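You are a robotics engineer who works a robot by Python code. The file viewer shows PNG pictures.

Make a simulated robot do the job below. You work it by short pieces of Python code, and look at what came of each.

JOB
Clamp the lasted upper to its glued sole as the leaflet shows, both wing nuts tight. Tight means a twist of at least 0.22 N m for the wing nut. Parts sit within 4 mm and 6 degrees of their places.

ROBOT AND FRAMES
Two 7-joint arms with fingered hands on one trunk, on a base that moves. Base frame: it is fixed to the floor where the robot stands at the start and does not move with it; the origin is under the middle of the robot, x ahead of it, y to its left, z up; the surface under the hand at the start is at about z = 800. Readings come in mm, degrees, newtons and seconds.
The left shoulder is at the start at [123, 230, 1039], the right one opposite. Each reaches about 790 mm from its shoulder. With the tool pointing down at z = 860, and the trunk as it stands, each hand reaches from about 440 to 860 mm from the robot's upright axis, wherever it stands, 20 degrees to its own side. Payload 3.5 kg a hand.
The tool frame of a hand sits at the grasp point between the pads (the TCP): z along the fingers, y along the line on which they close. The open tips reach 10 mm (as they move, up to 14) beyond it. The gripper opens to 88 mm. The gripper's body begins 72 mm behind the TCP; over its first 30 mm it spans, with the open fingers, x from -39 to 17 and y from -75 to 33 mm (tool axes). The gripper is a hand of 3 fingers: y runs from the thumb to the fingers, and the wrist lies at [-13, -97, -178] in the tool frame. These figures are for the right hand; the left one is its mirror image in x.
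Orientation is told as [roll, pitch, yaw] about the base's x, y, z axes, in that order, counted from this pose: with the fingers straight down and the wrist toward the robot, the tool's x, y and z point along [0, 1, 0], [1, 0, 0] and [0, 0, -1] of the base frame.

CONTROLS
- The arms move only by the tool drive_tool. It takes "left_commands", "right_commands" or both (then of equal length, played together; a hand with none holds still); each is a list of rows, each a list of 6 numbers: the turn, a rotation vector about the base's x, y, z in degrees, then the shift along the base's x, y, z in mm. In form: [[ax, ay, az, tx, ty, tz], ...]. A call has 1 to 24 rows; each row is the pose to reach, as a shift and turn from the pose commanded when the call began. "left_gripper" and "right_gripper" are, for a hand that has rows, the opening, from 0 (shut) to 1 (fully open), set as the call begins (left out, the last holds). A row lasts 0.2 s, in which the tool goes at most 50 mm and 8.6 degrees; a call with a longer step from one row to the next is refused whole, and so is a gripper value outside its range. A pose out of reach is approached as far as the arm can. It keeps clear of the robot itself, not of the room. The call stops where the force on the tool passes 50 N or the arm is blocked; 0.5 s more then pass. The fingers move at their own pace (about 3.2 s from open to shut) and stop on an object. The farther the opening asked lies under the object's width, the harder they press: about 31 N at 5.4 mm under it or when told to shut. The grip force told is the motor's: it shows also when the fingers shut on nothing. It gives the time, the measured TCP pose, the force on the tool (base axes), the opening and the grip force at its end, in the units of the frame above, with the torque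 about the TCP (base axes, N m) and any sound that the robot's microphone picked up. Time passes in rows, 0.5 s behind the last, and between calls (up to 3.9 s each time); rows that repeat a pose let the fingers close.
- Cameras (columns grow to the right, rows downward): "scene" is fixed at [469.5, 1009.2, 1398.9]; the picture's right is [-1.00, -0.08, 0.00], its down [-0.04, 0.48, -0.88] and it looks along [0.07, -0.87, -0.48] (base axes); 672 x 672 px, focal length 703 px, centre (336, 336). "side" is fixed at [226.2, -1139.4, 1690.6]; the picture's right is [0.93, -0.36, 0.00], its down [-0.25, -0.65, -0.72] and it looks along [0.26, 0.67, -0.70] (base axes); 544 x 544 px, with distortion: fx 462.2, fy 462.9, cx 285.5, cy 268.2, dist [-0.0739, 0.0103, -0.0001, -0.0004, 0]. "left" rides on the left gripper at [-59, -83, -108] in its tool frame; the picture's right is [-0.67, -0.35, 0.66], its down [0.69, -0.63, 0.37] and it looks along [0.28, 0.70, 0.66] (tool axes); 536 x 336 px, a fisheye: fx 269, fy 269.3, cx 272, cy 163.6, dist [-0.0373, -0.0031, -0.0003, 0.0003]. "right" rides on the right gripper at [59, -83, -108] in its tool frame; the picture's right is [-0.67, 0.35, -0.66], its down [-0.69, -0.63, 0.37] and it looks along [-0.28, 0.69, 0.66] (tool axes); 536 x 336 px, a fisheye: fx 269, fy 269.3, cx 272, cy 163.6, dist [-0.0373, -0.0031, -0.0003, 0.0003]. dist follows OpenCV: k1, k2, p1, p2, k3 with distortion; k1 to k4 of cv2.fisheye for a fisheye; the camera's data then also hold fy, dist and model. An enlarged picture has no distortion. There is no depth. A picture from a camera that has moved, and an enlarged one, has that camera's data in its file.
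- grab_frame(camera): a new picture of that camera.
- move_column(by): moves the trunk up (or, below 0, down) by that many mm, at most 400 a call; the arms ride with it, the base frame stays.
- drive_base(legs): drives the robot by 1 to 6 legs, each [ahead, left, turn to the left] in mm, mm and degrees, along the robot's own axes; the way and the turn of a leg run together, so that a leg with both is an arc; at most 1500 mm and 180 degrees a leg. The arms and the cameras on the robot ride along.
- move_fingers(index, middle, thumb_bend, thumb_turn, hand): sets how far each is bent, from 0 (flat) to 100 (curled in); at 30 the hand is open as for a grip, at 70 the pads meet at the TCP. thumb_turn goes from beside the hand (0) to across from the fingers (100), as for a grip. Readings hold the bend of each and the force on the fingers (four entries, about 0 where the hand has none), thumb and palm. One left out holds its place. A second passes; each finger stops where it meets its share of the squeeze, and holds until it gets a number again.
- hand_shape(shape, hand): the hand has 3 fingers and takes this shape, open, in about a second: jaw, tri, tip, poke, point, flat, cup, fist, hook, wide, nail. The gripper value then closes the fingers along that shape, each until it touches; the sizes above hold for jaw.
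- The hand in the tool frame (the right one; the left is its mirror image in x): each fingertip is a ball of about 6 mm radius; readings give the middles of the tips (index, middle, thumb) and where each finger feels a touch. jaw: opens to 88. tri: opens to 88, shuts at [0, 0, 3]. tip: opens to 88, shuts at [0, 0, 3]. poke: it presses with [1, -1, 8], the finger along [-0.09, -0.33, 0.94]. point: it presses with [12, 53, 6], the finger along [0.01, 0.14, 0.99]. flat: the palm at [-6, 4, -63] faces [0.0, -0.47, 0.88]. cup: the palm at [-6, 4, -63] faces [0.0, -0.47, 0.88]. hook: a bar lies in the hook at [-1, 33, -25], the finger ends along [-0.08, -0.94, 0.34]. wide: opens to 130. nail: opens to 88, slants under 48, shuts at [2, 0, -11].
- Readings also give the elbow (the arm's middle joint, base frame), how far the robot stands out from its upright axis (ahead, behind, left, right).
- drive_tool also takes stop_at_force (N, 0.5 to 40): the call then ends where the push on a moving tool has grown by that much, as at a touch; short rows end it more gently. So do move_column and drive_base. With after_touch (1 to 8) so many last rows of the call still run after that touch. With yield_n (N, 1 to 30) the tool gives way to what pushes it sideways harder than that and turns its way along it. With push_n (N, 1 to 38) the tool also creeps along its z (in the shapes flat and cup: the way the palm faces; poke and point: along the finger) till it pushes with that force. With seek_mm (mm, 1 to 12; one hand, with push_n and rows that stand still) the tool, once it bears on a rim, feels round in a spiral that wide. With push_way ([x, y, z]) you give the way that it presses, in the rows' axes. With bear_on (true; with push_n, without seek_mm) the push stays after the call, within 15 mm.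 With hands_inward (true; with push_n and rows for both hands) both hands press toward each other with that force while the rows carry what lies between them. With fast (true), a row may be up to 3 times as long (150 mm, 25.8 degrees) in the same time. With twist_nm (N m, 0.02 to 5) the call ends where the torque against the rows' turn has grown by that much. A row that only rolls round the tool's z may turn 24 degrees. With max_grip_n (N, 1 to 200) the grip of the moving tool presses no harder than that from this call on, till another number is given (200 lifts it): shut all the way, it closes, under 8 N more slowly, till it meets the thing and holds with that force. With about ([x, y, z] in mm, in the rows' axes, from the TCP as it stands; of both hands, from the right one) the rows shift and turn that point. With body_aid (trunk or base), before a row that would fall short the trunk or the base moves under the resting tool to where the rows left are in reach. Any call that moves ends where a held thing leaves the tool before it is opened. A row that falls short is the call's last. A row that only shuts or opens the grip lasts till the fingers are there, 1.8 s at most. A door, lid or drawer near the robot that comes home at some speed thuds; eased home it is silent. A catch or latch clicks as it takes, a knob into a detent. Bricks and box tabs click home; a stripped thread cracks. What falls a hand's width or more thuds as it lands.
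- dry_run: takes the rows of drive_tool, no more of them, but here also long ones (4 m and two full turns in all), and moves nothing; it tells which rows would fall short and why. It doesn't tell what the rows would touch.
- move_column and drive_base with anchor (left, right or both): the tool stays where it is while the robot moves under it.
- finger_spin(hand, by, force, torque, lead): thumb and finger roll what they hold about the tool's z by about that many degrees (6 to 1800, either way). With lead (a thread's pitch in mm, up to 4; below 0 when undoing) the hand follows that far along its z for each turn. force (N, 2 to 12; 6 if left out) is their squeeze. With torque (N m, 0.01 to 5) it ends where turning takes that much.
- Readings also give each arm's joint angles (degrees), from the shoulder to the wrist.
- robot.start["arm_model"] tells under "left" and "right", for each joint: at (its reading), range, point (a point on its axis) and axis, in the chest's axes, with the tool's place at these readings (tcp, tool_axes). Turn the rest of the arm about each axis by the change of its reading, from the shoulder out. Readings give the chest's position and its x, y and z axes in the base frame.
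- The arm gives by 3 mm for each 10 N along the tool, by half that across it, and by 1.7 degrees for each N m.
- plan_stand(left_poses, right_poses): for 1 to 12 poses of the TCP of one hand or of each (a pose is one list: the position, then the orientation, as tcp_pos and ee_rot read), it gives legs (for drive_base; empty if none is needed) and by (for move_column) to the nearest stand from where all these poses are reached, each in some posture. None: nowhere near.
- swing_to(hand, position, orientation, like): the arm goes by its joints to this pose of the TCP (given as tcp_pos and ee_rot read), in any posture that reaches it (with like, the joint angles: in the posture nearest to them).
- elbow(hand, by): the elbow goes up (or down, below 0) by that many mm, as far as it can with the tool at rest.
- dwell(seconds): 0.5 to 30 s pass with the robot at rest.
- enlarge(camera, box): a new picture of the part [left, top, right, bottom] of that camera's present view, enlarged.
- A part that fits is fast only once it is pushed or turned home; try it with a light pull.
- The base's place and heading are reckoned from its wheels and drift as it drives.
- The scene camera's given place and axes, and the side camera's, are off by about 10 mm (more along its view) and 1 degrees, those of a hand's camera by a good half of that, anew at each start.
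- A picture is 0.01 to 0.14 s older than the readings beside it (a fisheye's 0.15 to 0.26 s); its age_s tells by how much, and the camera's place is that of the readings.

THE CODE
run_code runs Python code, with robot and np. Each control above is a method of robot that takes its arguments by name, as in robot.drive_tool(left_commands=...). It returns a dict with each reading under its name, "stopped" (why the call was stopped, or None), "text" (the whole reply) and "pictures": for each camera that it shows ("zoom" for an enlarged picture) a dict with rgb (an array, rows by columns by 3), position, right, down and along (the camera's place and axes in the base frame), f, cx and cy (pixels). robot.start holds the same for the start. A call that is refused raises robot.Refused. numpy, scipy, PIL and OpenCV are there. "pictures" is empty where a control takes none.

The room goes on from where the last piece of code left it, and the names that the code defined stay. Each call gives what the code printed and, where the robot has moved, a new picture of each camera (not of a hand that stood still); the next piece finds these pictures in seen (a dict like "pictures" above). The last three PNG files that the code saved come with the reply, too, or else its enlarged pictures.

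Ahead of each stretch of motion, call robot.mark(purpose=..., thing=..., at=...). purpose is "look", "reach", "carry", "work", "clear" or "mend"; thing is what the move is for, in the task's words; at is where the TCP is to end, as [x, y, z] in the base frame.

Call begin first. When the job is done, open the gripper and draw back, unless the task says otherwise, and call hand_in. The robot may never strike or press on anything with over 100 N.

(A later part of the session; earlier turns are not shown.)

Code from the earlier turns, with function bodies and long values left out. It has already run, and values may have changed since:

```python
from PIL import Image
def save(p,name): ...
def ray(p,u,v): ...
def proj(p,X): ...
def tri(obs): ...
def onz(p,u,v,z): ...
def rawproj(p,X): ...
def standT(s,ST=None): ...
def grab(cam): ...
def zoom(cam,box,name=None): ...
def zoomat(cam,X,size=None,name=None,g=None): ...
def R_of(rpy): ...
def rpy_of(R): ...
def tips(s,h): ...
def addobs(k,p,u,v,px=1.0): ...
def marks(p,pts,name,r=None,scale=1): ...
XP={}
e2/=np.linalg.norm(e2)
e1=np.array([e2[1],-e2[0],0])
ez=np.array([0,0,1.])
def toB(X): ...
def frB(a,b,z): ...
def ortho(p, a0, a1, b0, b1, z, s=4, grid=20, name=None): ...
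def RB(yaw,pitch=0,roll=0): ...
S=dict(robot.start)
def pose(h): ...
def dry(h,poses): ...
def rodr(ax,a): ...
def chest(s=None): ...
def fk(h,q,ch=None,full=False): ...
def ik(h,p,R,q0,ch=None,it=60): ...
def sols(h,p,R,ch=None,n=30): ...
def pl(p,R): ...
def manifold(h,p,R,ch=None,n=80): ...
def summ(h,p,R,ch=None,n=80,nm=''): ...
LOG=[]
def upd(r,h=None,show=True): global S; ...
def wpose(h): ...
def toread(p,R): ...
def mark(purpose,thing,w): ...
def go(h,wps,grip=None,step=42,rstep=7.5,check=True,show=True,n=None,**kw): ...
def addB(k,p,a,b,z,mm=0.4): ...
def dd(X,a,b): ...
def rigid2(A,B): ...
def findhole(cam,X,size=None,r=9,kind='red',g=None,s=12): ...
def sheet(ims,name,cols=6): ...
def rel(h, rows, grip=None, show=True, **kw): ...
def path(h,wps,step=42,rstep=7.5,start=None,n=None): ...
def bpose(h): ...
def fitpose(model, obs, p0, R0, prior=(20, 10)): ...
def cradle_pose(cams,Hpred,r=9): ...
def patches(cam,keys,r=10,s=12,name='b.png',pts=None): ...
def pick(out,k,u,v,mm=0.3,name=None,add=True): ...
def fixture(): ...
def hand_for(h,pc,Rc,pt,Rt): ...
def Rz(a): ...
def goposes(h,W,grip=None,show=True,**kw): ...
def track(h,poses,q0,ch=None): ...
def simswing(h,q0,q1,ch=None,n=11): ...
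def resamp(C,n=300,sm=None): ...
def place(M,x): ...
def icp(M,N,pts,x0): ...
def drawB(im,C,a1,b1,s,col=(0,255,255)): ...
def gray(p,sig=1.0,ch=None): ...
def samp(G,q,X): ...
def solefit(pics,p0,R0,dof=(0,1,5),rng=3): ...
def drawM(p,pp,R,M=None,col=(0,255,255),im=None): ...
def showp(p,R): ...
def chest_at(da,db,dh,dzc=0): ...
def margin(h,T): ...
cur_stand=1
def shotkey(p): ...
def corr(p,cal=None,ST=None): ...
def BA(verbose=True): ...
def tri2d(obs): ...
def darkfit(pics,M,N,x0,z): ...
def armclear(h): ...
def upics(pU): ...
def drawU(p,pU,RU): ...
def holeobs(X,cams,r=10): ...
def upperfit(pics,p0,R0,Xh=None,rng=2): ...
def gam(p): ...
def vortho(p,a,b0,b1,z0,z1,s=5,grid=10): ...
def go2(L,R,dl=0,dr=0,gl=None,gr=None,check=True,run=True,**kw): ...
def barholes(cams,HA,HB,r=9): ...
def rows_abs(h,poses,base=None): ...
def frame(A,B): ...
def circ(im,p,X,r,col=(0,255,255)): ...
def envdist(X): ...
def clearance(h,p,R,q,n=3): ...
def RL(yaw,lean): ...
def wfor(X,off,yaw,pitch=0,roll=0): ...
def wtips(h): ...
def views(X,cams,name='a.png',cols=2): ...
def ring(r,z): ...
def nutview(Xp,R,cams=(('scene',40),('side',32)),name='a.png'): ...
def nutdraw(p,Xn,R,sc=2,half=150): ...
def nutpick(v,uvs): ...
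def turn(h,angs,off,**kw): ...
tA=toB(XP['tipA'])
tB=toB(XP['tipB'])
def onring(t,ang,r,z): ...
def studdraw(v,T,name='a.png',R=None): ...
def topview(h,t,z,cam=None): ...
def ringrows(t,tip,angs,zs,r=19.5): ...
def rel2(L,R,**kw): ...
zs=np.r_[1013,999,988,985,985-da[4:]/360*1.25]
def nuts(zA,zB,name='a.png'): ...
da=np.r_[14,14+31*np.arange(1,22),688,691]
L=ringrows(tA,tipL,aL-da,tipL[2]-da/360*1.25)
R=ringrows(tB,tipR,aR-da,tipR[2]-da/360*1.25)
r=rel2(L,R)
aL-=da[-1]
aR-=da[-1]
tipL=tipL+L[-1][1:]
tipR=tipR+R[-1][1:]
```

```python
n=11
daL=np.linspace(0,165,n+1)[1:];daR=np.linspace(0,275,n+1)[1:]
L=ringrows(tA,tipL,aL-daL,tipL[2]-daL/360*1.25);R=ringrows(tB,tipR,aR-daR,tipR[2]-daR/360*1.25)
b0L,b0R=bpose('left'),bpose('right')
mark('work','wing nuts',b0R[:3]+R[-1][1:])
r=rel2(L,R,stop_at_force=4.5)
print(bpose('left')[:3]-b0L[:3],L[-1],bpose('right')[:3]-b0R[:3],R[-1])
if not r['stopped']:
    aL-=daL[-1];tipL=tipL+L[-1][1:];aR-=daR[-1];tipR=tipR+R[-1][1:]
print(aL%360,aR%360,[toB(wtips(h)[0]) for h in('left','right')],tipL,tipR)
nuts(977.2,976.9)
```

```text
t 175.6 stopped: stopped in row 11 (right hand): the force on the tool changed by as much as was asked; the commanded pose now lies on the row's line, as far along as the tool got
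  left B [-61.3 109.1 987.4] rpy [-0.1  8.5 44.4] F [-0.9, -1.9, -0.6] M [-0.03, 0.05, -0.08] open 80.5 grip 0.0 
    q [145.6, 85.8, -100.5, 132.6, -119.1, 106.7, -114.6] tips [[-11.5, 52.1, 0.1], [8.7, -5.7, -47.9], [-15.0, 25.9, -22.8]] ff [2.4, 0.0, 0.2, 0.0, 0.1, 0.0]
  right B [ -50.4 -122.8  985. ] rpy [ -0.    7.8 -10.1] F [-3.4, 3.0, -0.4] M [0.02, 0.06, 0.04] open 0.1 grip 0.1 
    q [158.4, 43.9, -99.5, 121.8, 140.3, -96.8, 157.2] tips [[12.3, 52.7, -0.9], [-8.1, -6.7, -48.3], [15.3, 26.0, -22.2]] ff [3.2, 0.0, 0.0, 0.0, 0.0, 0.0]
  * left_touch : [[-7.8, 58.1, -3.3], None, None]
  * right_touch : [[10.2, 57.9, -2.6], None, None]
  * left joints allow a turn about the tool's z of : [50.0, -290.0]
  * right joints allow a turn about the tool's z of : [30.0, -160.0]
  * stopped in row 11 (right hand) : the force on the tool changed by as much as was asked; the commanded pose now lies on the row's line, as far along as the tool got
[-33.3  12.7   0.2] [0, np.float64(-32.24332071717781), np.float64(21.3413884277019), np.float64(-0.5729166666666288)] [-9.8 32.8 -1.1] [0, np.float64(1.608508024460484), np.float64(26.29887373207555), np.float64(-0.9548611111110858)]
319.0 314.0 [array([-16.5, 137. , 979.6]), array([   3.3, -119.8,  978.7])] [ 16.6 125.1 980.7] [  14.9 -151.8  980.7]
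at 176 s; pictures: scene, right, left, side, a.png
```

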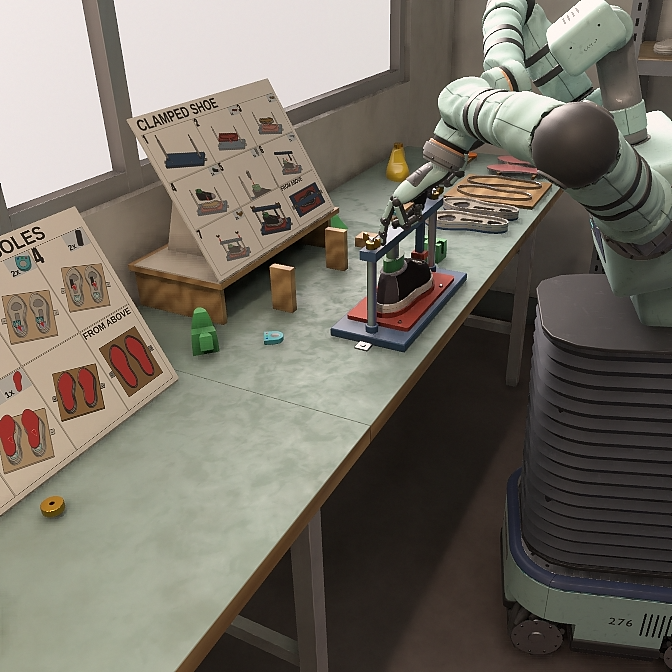

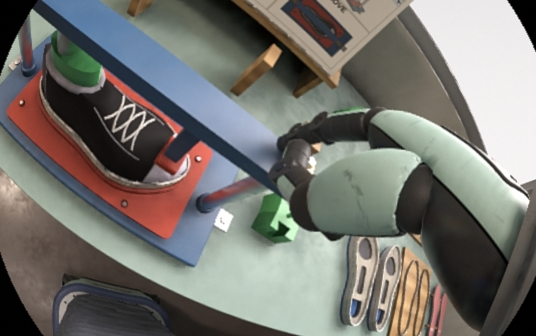

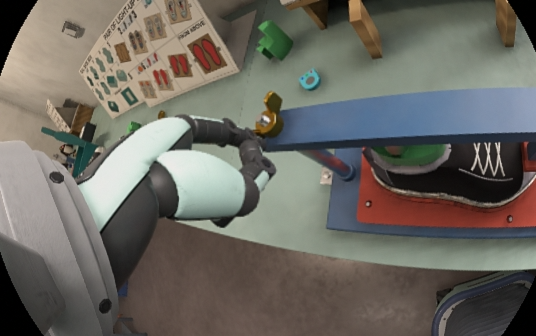

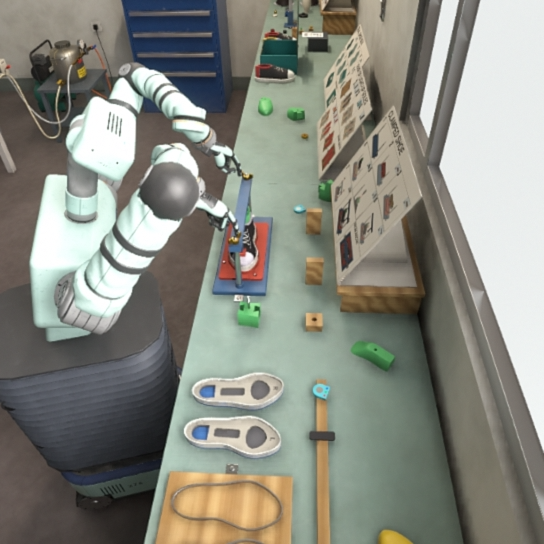

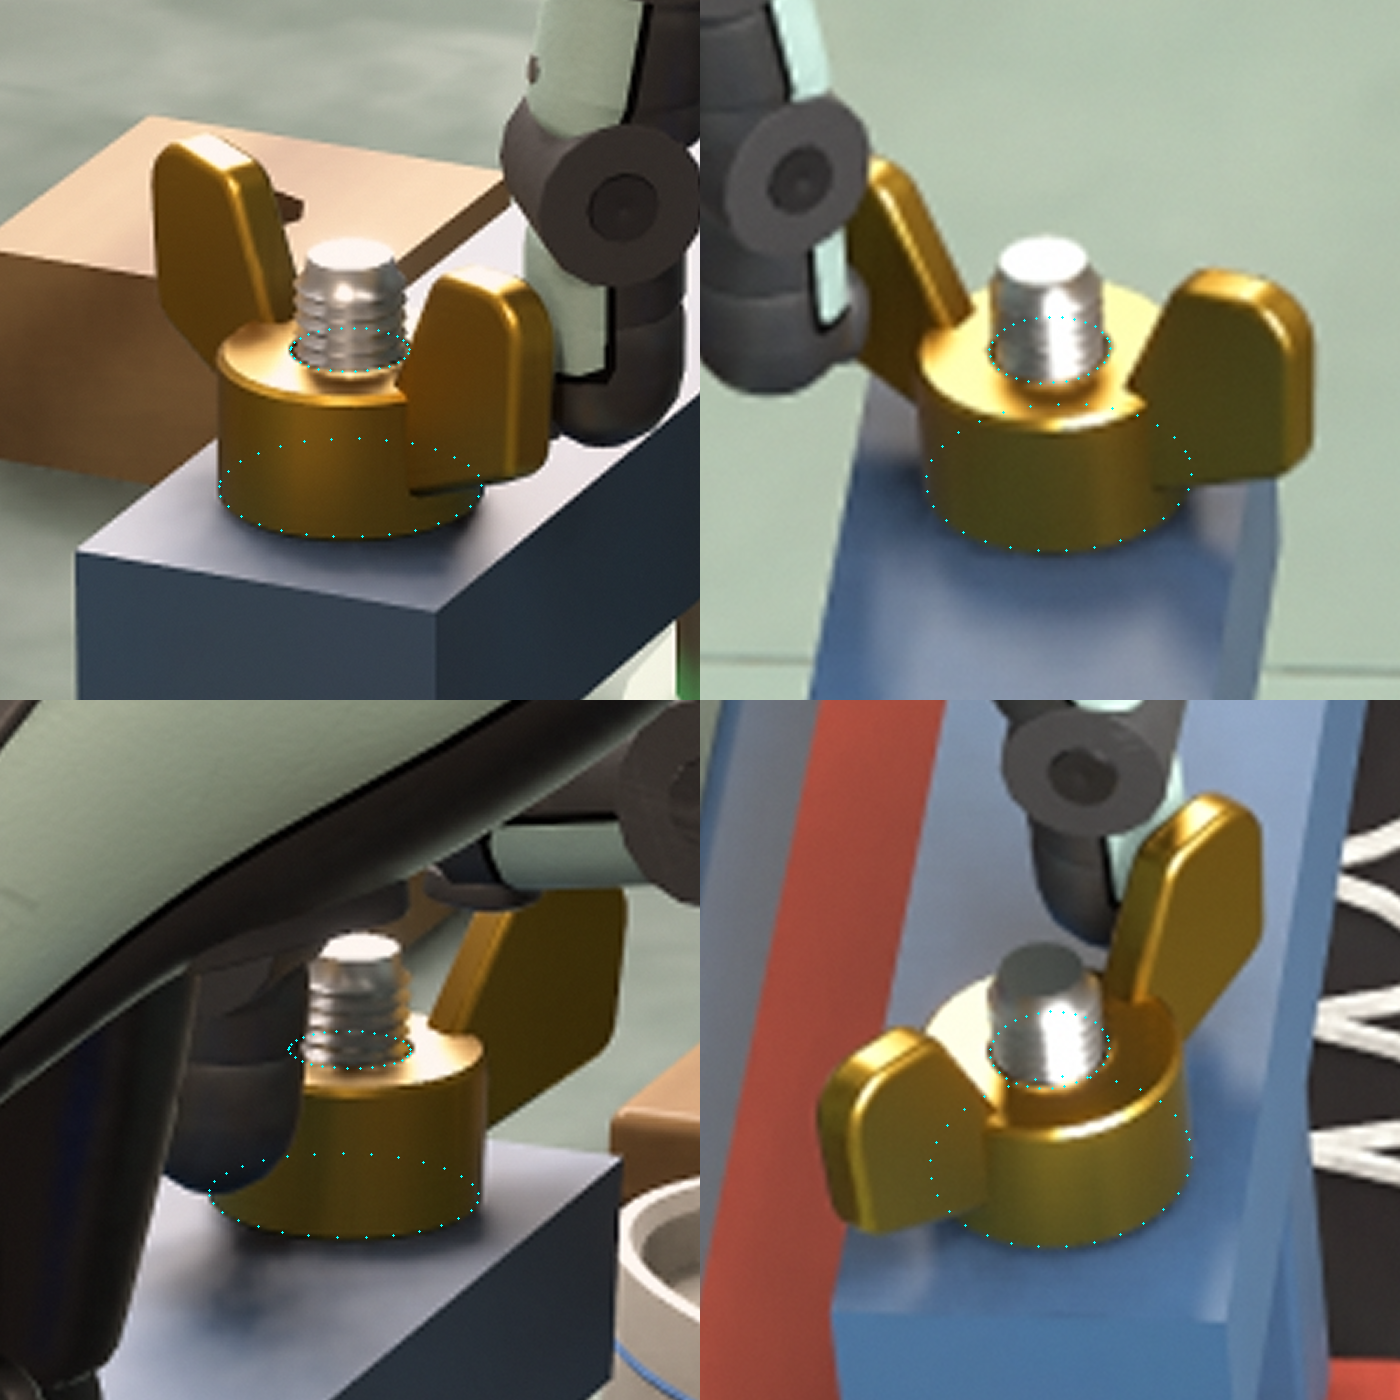

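```python
for l in LOG[-8:]: print(l.get('time'),l.get('left_ft_force'),l.get('left_finger forces'),l.get('right_ft_force'),l.get('right_finger forces'))
ims=[]
for t in (tA,tB):
    X=frB(t[0],t[1],968)
    ims+= [Image.fromarray(zoomat('scene',X,28)['rgb']),Image.fromarray(zoomat('side',X,20)['rgb'])]
sheet(ims,'a.png',2)
ims=[Image.fromarray(zoomat('left',frB(tA[0],tA[1],972),70)['rgb']),Image.fromarray(zoomat('right',frB(tB[0],tB[1],972),70)['rgb'])]
sheet(ims,'b.png',2)
sheet([topview('left',tA,987,'side'),topview('right',tB,987,'side')],'c.png',2)
```

```text
148.4 [-0.9, -0.1, 0.3] [0.0, 0.1, 0.0, 0.1, 0.1, 0.0] [-0.1, 1.0, -0.3] [8.6, 3.3, 0.0, 0.1, 8.6, 0.0]
152.9 [-0.6, 0.5, 0.0] [0.1, 0.1, 0.1, 0.0, 0.0, 0.0] [-4.1, 1.7, 2.9] [10.5, 3.8, 0.0, 0.0, 14.9, 0.0]
155.6 [-0.2, 0.0, -0.1] [0.1, 0.0, 0.0, 0.1, 0.0, 0.0] [0.1, 0.1, 0.5] [0.0, 0.1, 0.0, 0.0, 0.0, 0.0]
157.6 [0.3, 0.3, 0.4] [0.0, 0.1, 0.1, 0.0, 0.0, 0.0] [-0.7, -0.1, 0.5] [0.0, 0.1, 0.0, 0.1, 0.0, 0.0]
159.2 [0.9, -0.4, -1.5] [0.0, 0.1, 0.1, 0.1, 0.0, 0.0] [0.5, -0.2, 0.4] [0.0, 0.1, 0.0, 0.0, 0.1, 0.0]
164.5 [2.2, 0.2, 0.6] [1.9, 0.0, 0.1, 0.1, 0.0, 0.0] [1.1, -0.9, 0.7] [1.6, 0.0, 0.1, 0.1, 0.0, 0.0]
170.7 [1.3, 1.6, -0.6] [1.6, 0.0, 0.0, 0.1, 0.1, 0.1] [1.4, 0.8, -0.1] [1.8, 0.1, 0.1, 0.0, 0.0, 0.0]
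175.6 [-0.9, -1.9, -0.6] [2.4, 0.0, 0.2, 0.0, 0.1, 0.0] [-3.4, 3.0, -0.4] [3.2, 0.0, 0.0, 0.0, 0.0, 0.0]
at 176 s; pictures: a.png, b.png, c.png
```

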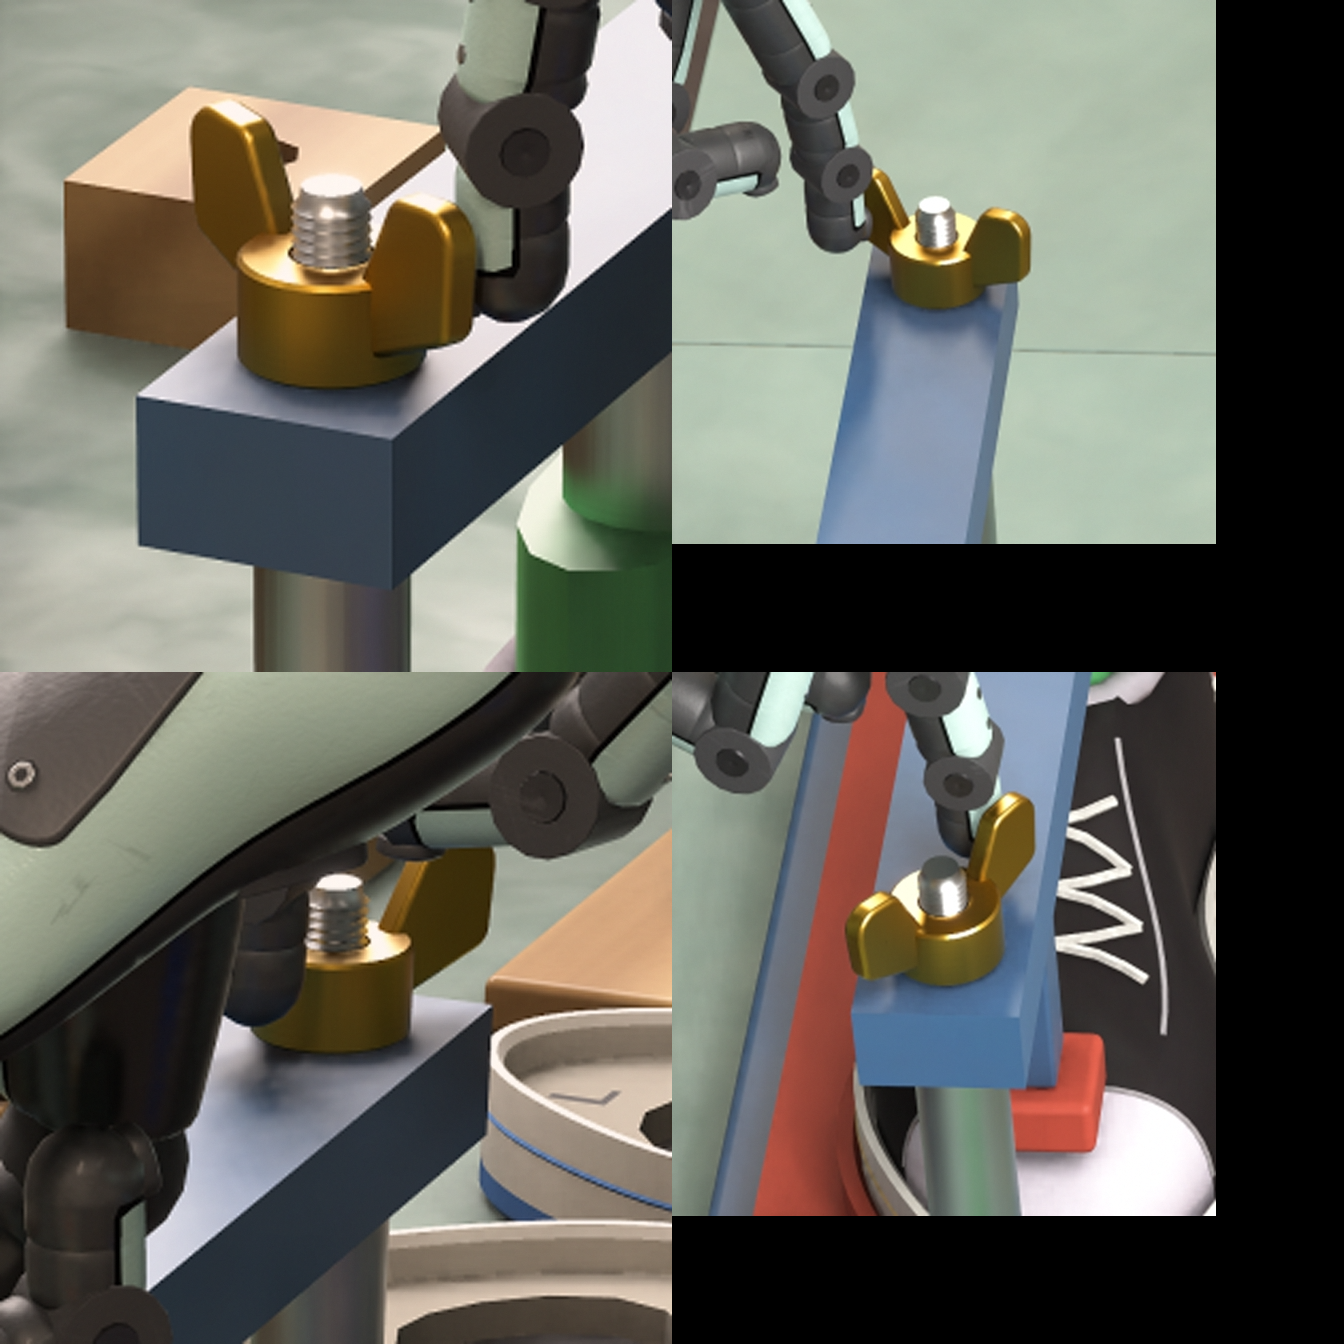

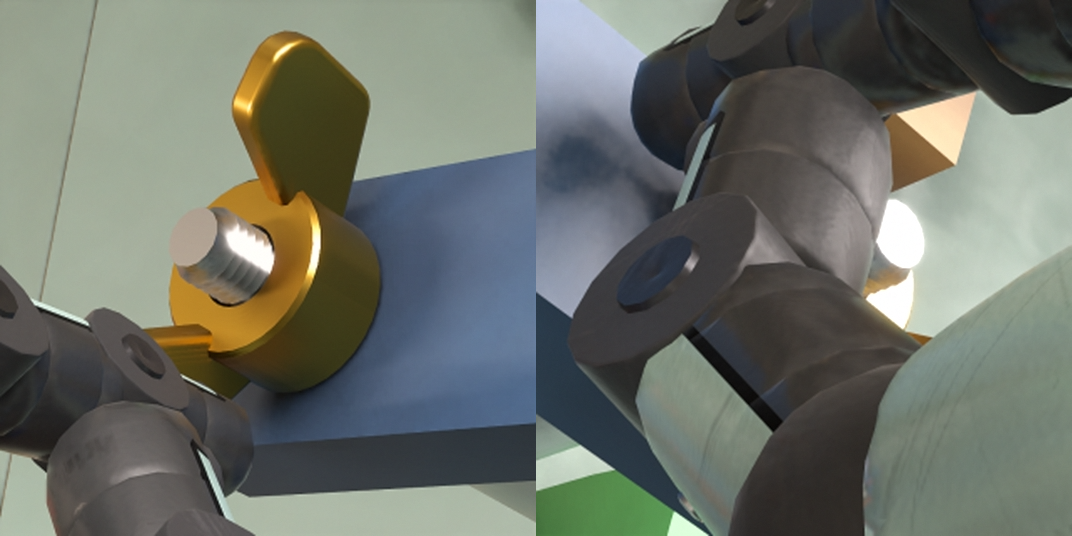

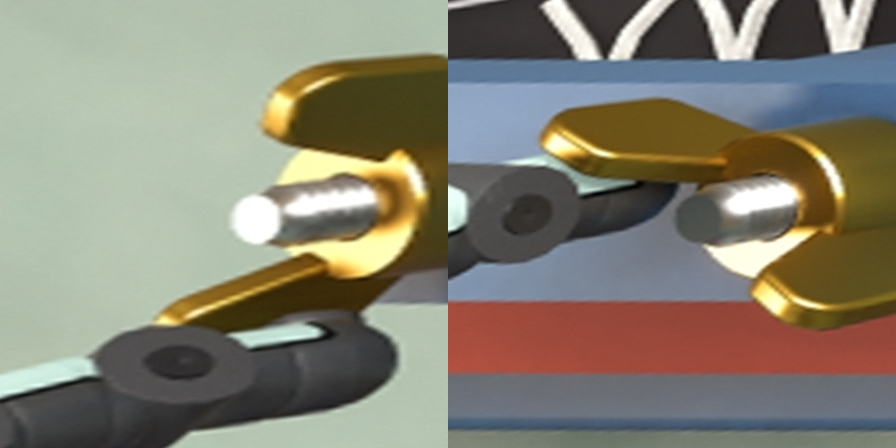

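```python
bl,br=bpose('left'),bpose('right')
WL=[(bl[0],bl[1]-3,1001,bl[3],bl[4]),(bl[0]+14,bl[1]+3,1018,60,6),(tA[0],tA[1],1024,140,0)]
WR=[(br[0]-3,br[1]+1,1000,br[3],br[4]),(br[0]+10,br[1]-3,1018,0,6),(tB[0],tB[1],1024,55,0)]
PL=path('left',WL,rstep=8.2);PR=path('right',WR,rstep=8.2,n=len(PL))
print(len(PL))
for (p,R),(p2,R2) in zip(PL,PR): print(toB(p+R@[-11.5,52,0]),toB(p2+R2@[12,52.5,0]))
go2(PL,PR,run=False)
```

```text
16
[-16.5 133.9 993.5] [   0.7 -119.3  987.4]
[ -14.3  139.9 1005.8] [   3.  -117.9 1003. ]
[ -12.   148.2 1011.4] [   9.4 -115.2 1010.7]
[ -11.2  155.7 1013.8] [  14.  -112.1 1013.6]
[ -11.4  162.4 1015.7] [  17.8 -109.  1015.4]
[ -12.1  168.2 1017.4] [  21.  -106.  1017.1]
[ -13.4  173.1 1018.9] [  23.5 -103.1 1018.5]
[ -15.2  177.1 1020.3] [  25.4 -100.3 1019.8]
[ -17.4  180.  1021.4] [  26.6  -97.7 1020.9]
[ -19.9  182.  1022.3] [  27.1  -95.3 1021.9]
[ -22.6  182.9 1023. ] [  26.8  -93.1 1022.7]
[ -25.3  182.8 1023.6] [  25.8  -91.1 1023.3]
[ -28.2  181.8 1023.9] [  24.   -89.3 1023.7]
[ -29.9  180.7 1024. ] [  22.4  -88.2 1023.9]
[ -30.6  180.2 1024. ] [  21.7  -87.9 1024. ]
[ -30.6  180.2 1024. ] [  21.7  -87.8 1024. ]
at 176 s; pictures: scene, side
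```

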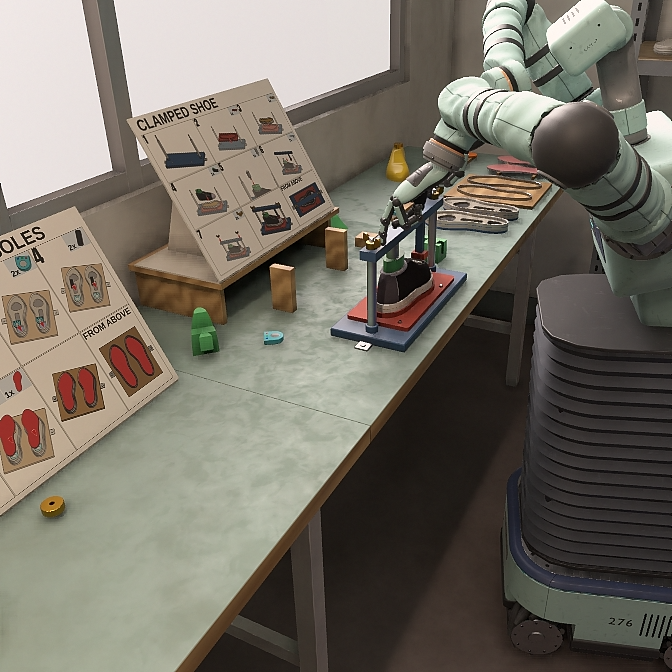

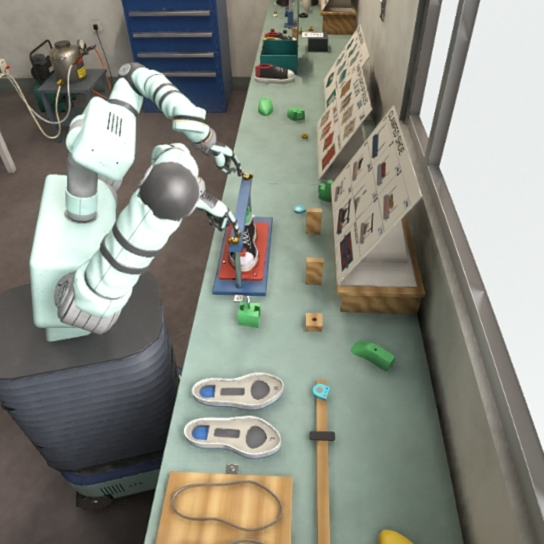

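```python
mark('reach','wing nuts',(tA[0],tA[1],977))
r=go2(PL,PR)
if not r['stopped']:
    upd(robot.hand_shape(shape='jaw',hand='left'),'left')
    upd(robot.hand_shape(shape='jaw',hand='right'),'right')
sheet([topview('left',tA,987,'side'),topview('right',tB,987,'side'),topview('left',tA,987),topview('right',tB,987)],'c.png',2)
```

```text
t 180.0 stopped: None
  left B [   1.3  139.3 1024.1] rpy [  0.2  -0.3 140.6] F [-0.1, 0.2, -0.6] M [0.01, -0.01, 0.02] open 80.5 grip 0.0 
    q [149.9, 53.2, -122.1, 85.2, -117.8, 153.1, -79.1] tips [[-11.4, 53.0, 0.6], [8.7, -5.7, -47.9], [-15.0, 25.9, -22.8]] ff [0.0, 0.0, 0.0, 0.0, 0.0, 0.1]
  right B [   3.3 -137.9 1024.5] rpy [ 0.2  0.3 54.7] F [0.3, 0.1, -0.1] M [0.02, 0.0, 0.01] open 80.5 grip 0.1 
    q [129.1, 67.5, -71.1, 127.0, 118.0, -83.2, 81.6] tips [[11.2, 52.4, 0.2], [-8.1, -6.7, -48.3], [15.3, 26.0, -22.2]] ff [0.1, 0.0, 0.0, 0.0, 0.1, 0.0]
  * left joints allow a turn about the tool's z of : [150.0, -200.0]
  * right joints allow a turn about the tool's z of : [100.0, -80.0]
t 180.9 stopped: None
  left B [   1.2  139.3 1024.1] rpy [  0.2  -0.3 140.6] F [0.1, 0.2, -0.1] M [-0.03, -0.01, -0.01] open 81.1 grip 0.0 
    q [149.9, 53.2, -122.1, 85.2, -117.8, 153.1, -79.1] tips [[-4.6, 48.3, 3.6], [8.9, 45.9, 4.2], [-0.8, -46.6, 2.7]] ff [0.1, 0.0, 0.0, 0.1, 0.1, 0.0]
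t 182.0 stopped: None
  right B [   3.3 -137.9 1024.7] rpy [ 0.2  0.3 54.7] F [-0.2, -0.4, -0.4] M [-0.02, 0.02, -0.02] open 78.0 grip 0.1 
    q [129.1, 67.5, -71.1, 126.9, 118.0, -83.2, 81.6] tips [[6.0, 49.6, 2.0], [-9.3, 43.0, 4.9], [0.6, -45.7, 2.5]] ff [0.0, 0.0, 0.1, 0.0, 0.0, 0.0]
at 184 s; pictures: scene, right, left, side, c.png
```

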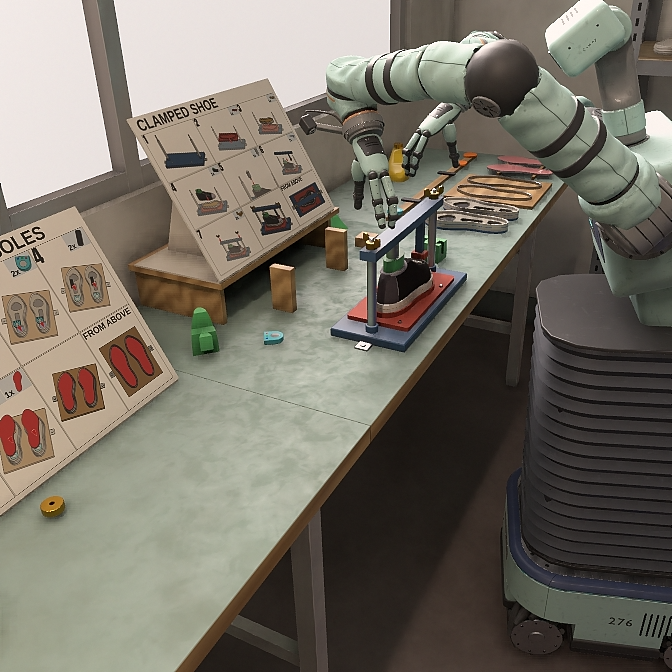

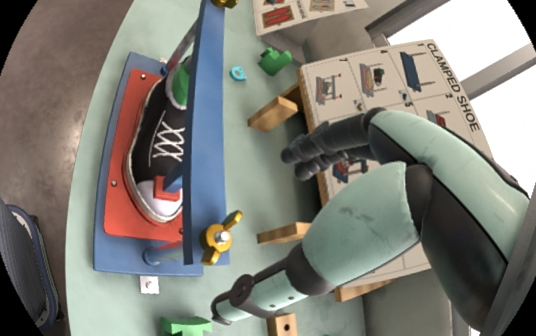

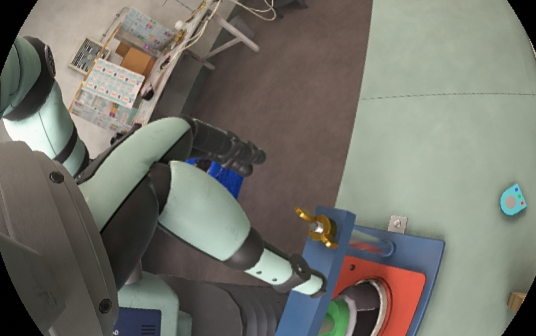

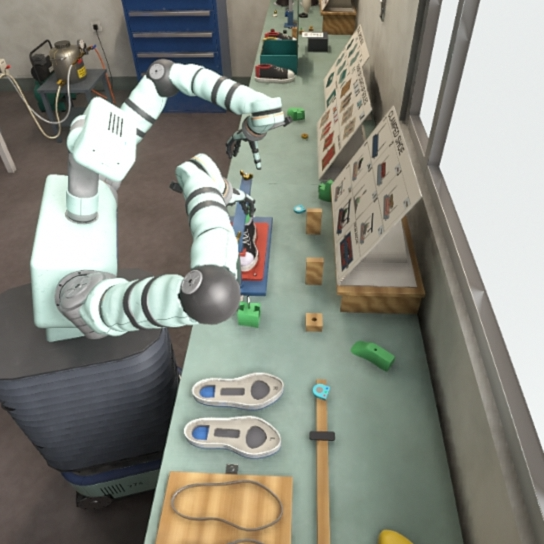

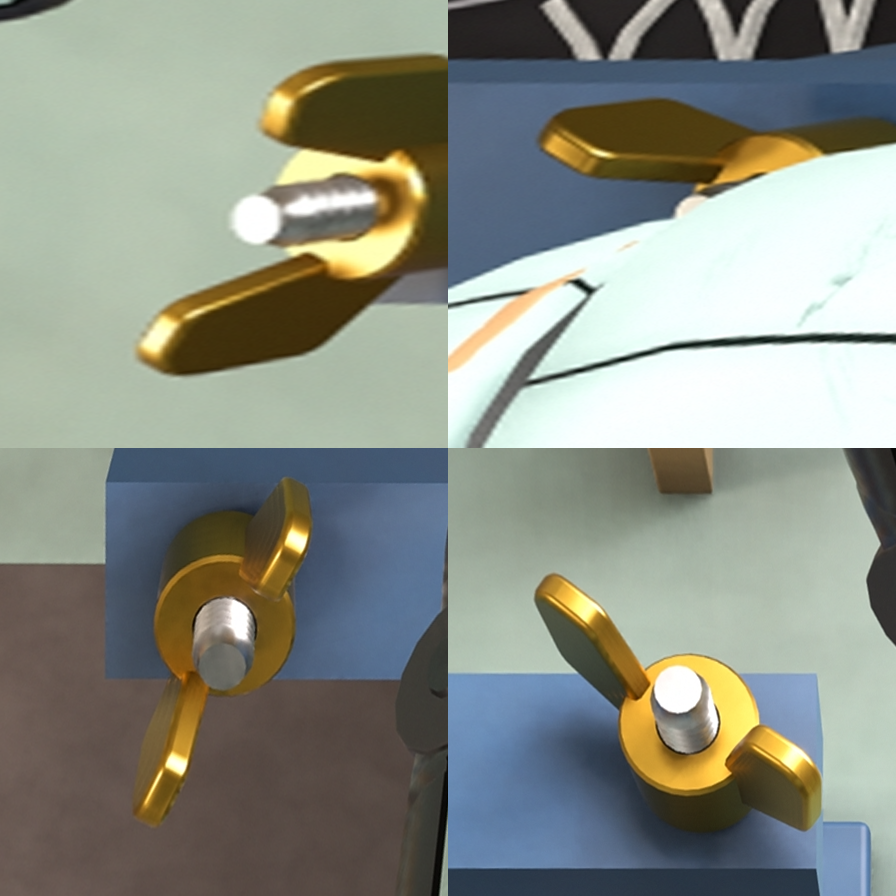

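```python
offL=[1.5,-1,0];offR=[-1,-0.8,0]
gL=wfor(frB(tA[0],tA[1],978),offL,226);gR=wfor(frB(tB[0],tB[1],977.8),offR,129)
WL=[(tA[0],tA[1],1012,205),(gL[0],gL[1],1001,224),tuple(gL)]
WR=[(tB[0],tB[1],1012,110),(gR[0],gR[1],1001,127),tuple(gR)]
PL=path('left',WL,step=9,rstep=8.2);PR=path('right',WR,step=9,rstep=8.2,n=len(PL))
print(len(PL),gL,gR)
mark('reach','wing nuts',gL)
r=go2(PL,PR,gl=0.42,gr=0.42)
print([toB(x) for x in wtips('left')],[toB(x) for x in wtips('right')])
ims=[]
for h,t in (('left',tA),('right',tB)):
    X=frB(t[0],t[1],975)
    ims+= [Image.fromarray(zoomat('scene',X,55)['rgb']),Image.fromarray(zoomat(h,X,130)['rgb'])]
sheet(ims,'a.png',2)
```

```text
16 [  0.1 138.3 978.  226.    0.    0. ] [   0.1 -137.7  977.8  129.     0.     0. ]
t 189.0 stopped: None
  left B [ -1.5 136.8 977. ] rpy [  -0.3   -0.2 -134.2] F [-0.4, 0.7, 0.0] M [0.01, -0.01, 0.01] open 35.9 grip 0.1 
    q [126.3, 66.9, -100.0, 78.6, -80.0, 131.8, 18.4] tips [[-4.8, 23.7, 3.4], [8.7, 23.7, 2.2], [-0.1, -24.5, 2.6]] ff [0.0, 0.1, 0.1, 0.0, 0.0, 0.0]
  right B [  -0.5 -136.6  977.3] rpy [  0.3  -0.2 128.9] F [0.1, -0.5, -0.7] M [0.01, -0.01, 0.02] open 36.9 grip 0.1 
    q [101.5, 57.3, -52.7, 109.1, 149.8, -90.9, -7.1] tips [[5.4, 24.1, 2.5], [-9.3, 24.6, 3.1], [-0.5, -25.6, 1.7]] ff [0.0, 0.0, 0.0, 0.1, 0.0, 0.1]
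  * left joints allow a turn about the tool's z of : [240.0, -110.0]
  * right joints allow a turn about the tool's z of : [170.0, -20.0]
[array([-21.4, 123.1, 973.7]), array([-11.7, 113.7, 974.8]), array([ 15.5, 154.4, 974.3])] [array([ -19.8, -121.3,  974.9]), array([  -8.7, -111.6,  974.2]), array([  16. , -156.2,  975.5])]
at 189 s; pictures: scene, right, left, side, a.png
```

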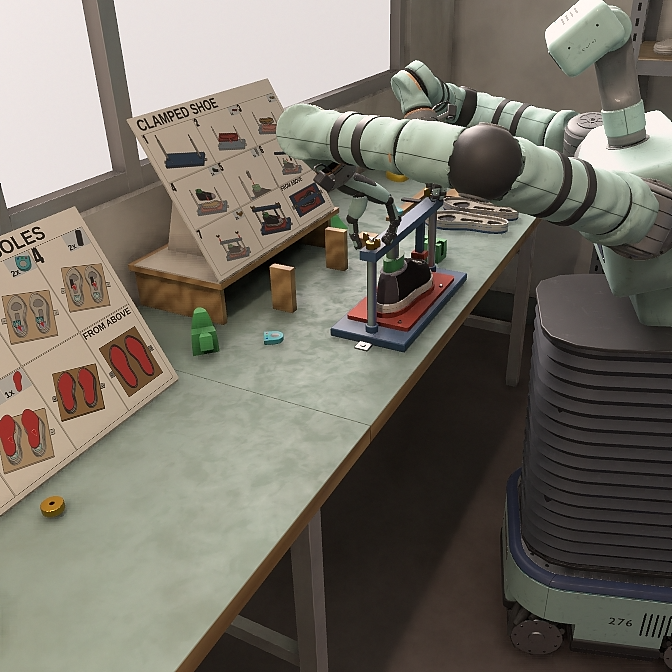

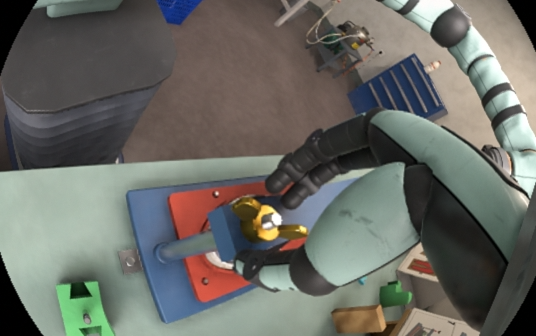

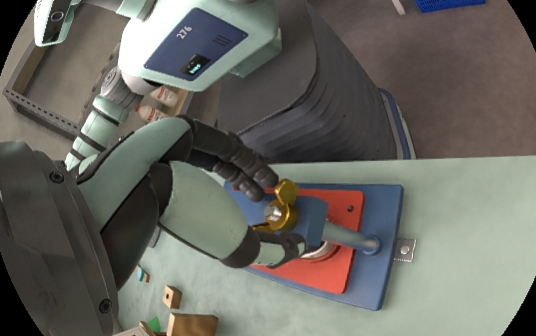

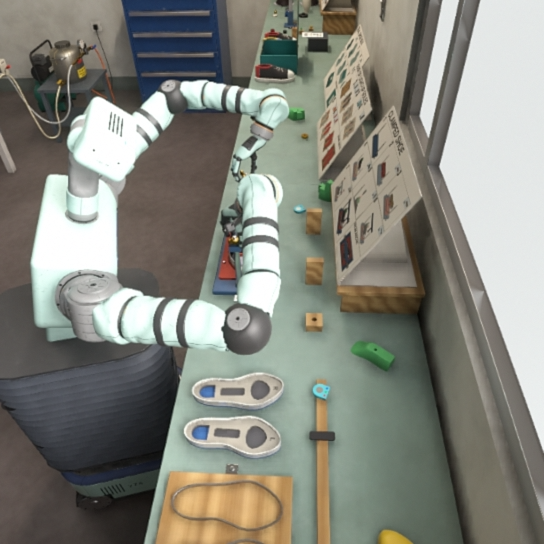

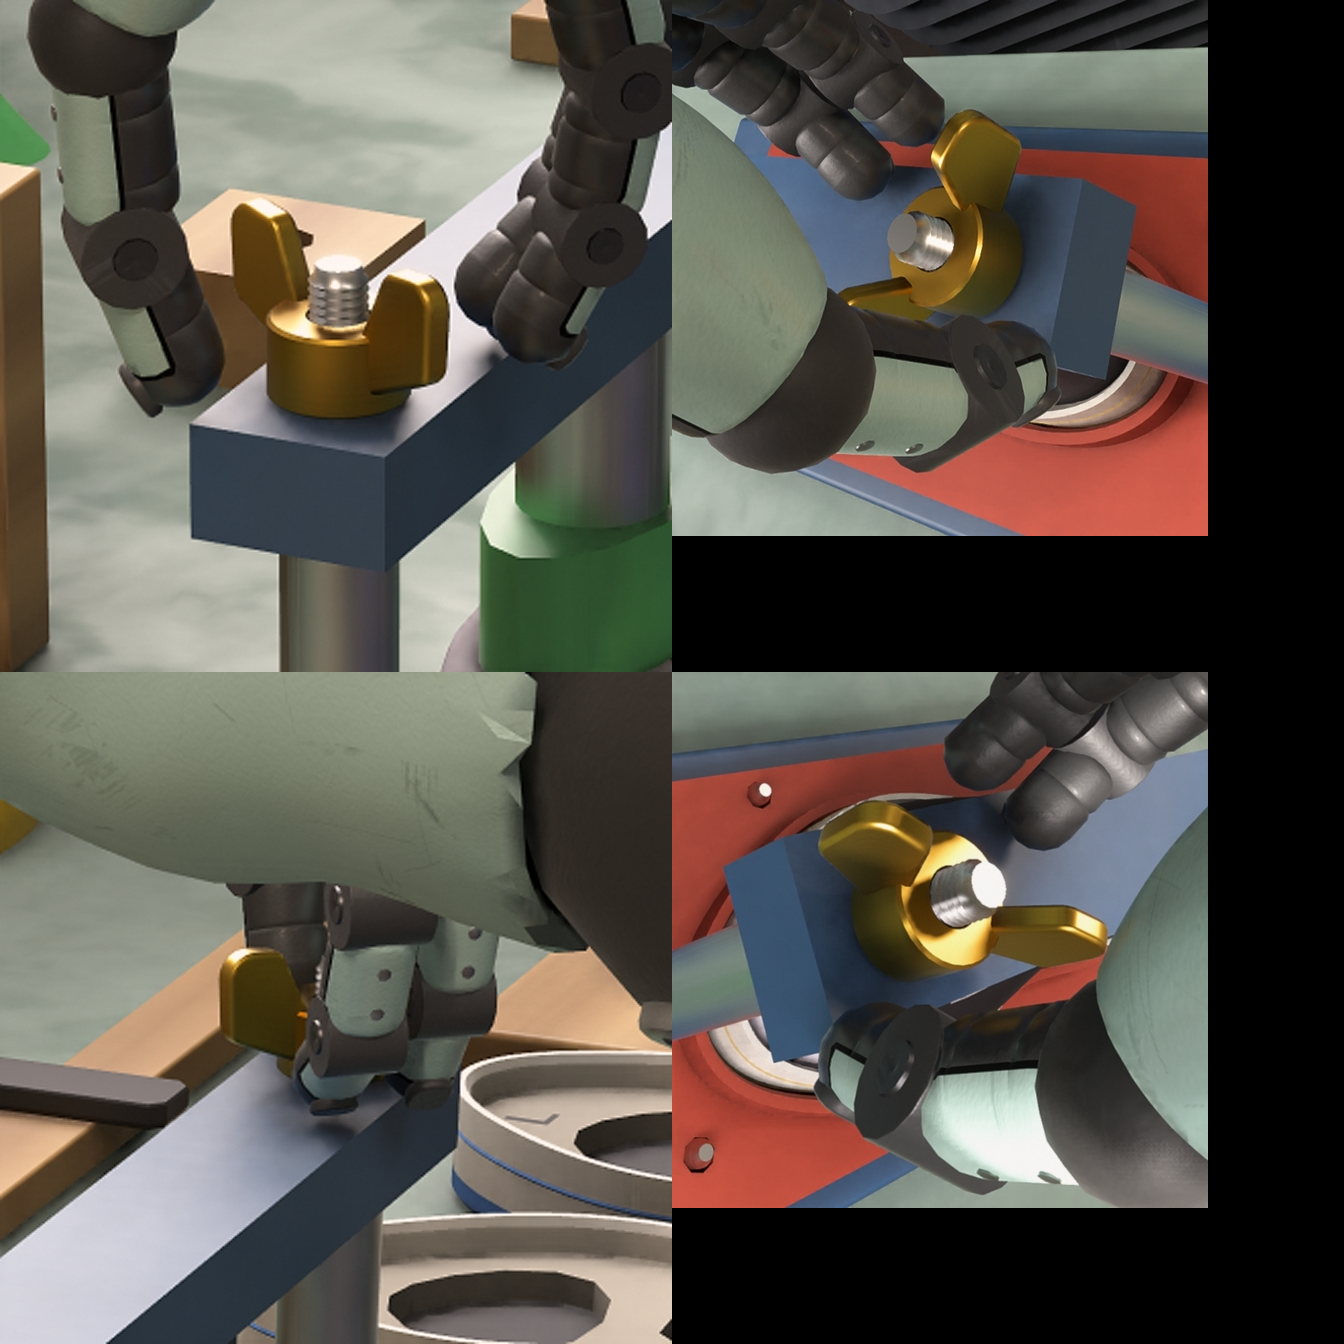

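```python
M0={h:np.array(S[h+'_moment']) for h in('left','right')}
r=rel2([[0,1.2,1.1,0]]*7,[[0,0.5,-0.8,-0.3]]*7,left_gripper=0,right_gripper=0,yield_n=2)
def nutin(h):
    t=tA if h=='left' else tB;p,R=wpose(h);return R.T@(frB(t[0],t[1],974)-p)
def look4():
    ims=[]
    for h,t in (('left',tA),('right',tB)):
        X=frB(t[0],t[1],975)
        ims+= [Image.fromarray(zoomat(c,X,s)['rgb']).resize((520,520)) for c,s in(('scene',50),('side',34),(h,120))]
    sheet(ims,'a.png',3)
print(nutin('left'),nutin('right'));look4()
```

```text
t 190.9 stopped: None
  left B [  1.9 138.5 977.1] rpy [  -0.3   -0.2 -134.2] F [3.0, 0.8, -0.3] M [-0.04, 0.04, -0.01] open 8.8 grip 31.1 
    q [126.3, 66.6, -100.3, 77.9, -80.3, 132.2, 17.7] tips [[-5.0, 11.9, 3.2], [10.2, 9.2, 2.3], [-0.1, -11.5, 1.5]] ff [18.5, 8.8, 0.0, 0.0, 30.6, 0.1]
  right B [   0.3 -138.2  976.6] rpy [  0.3  -0.2 128.9] F [-2.0, -1.7, 0.6] M [-0.02, 0.01, 0.0] open 11.2 grip 23.1 
    q [101.3, 57.5, -52.7, 109.3, 149.9, -90.9, -7.2] tips [[6.2, 11.5, 3.2], [-8.6, 8.3, 2.6], [0.8, -13.2, 1.6]] ff [9.1, 4.2, 0.1, 0.0, 14.0, 0.1]
  * left_mean force : [0.9, -0.09, 0.05]
  * left_touch : [[-5.0, 9.1, 3.2], [6.1, 6.0, 4.5], [0.4, -7.9, 1.6]]
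  * right_mean force : [-0.42, -0.33, -0.07]
  * right_touch : [[4.2, 8.7, 3.1], [-8.0, 4.1, 2.9], [0.2, -8.6, 1.8]]
  * left joints allow a turn about the tool's z of : [240.0, -110.0]
  * right joints allow a turn about the tool's z of : [170.0, -20.0]
[0.4 0.4 3.1] [-1.2 -0.3  2.6]
at 191 s; pictures: scene, right, left, side, a.png
```

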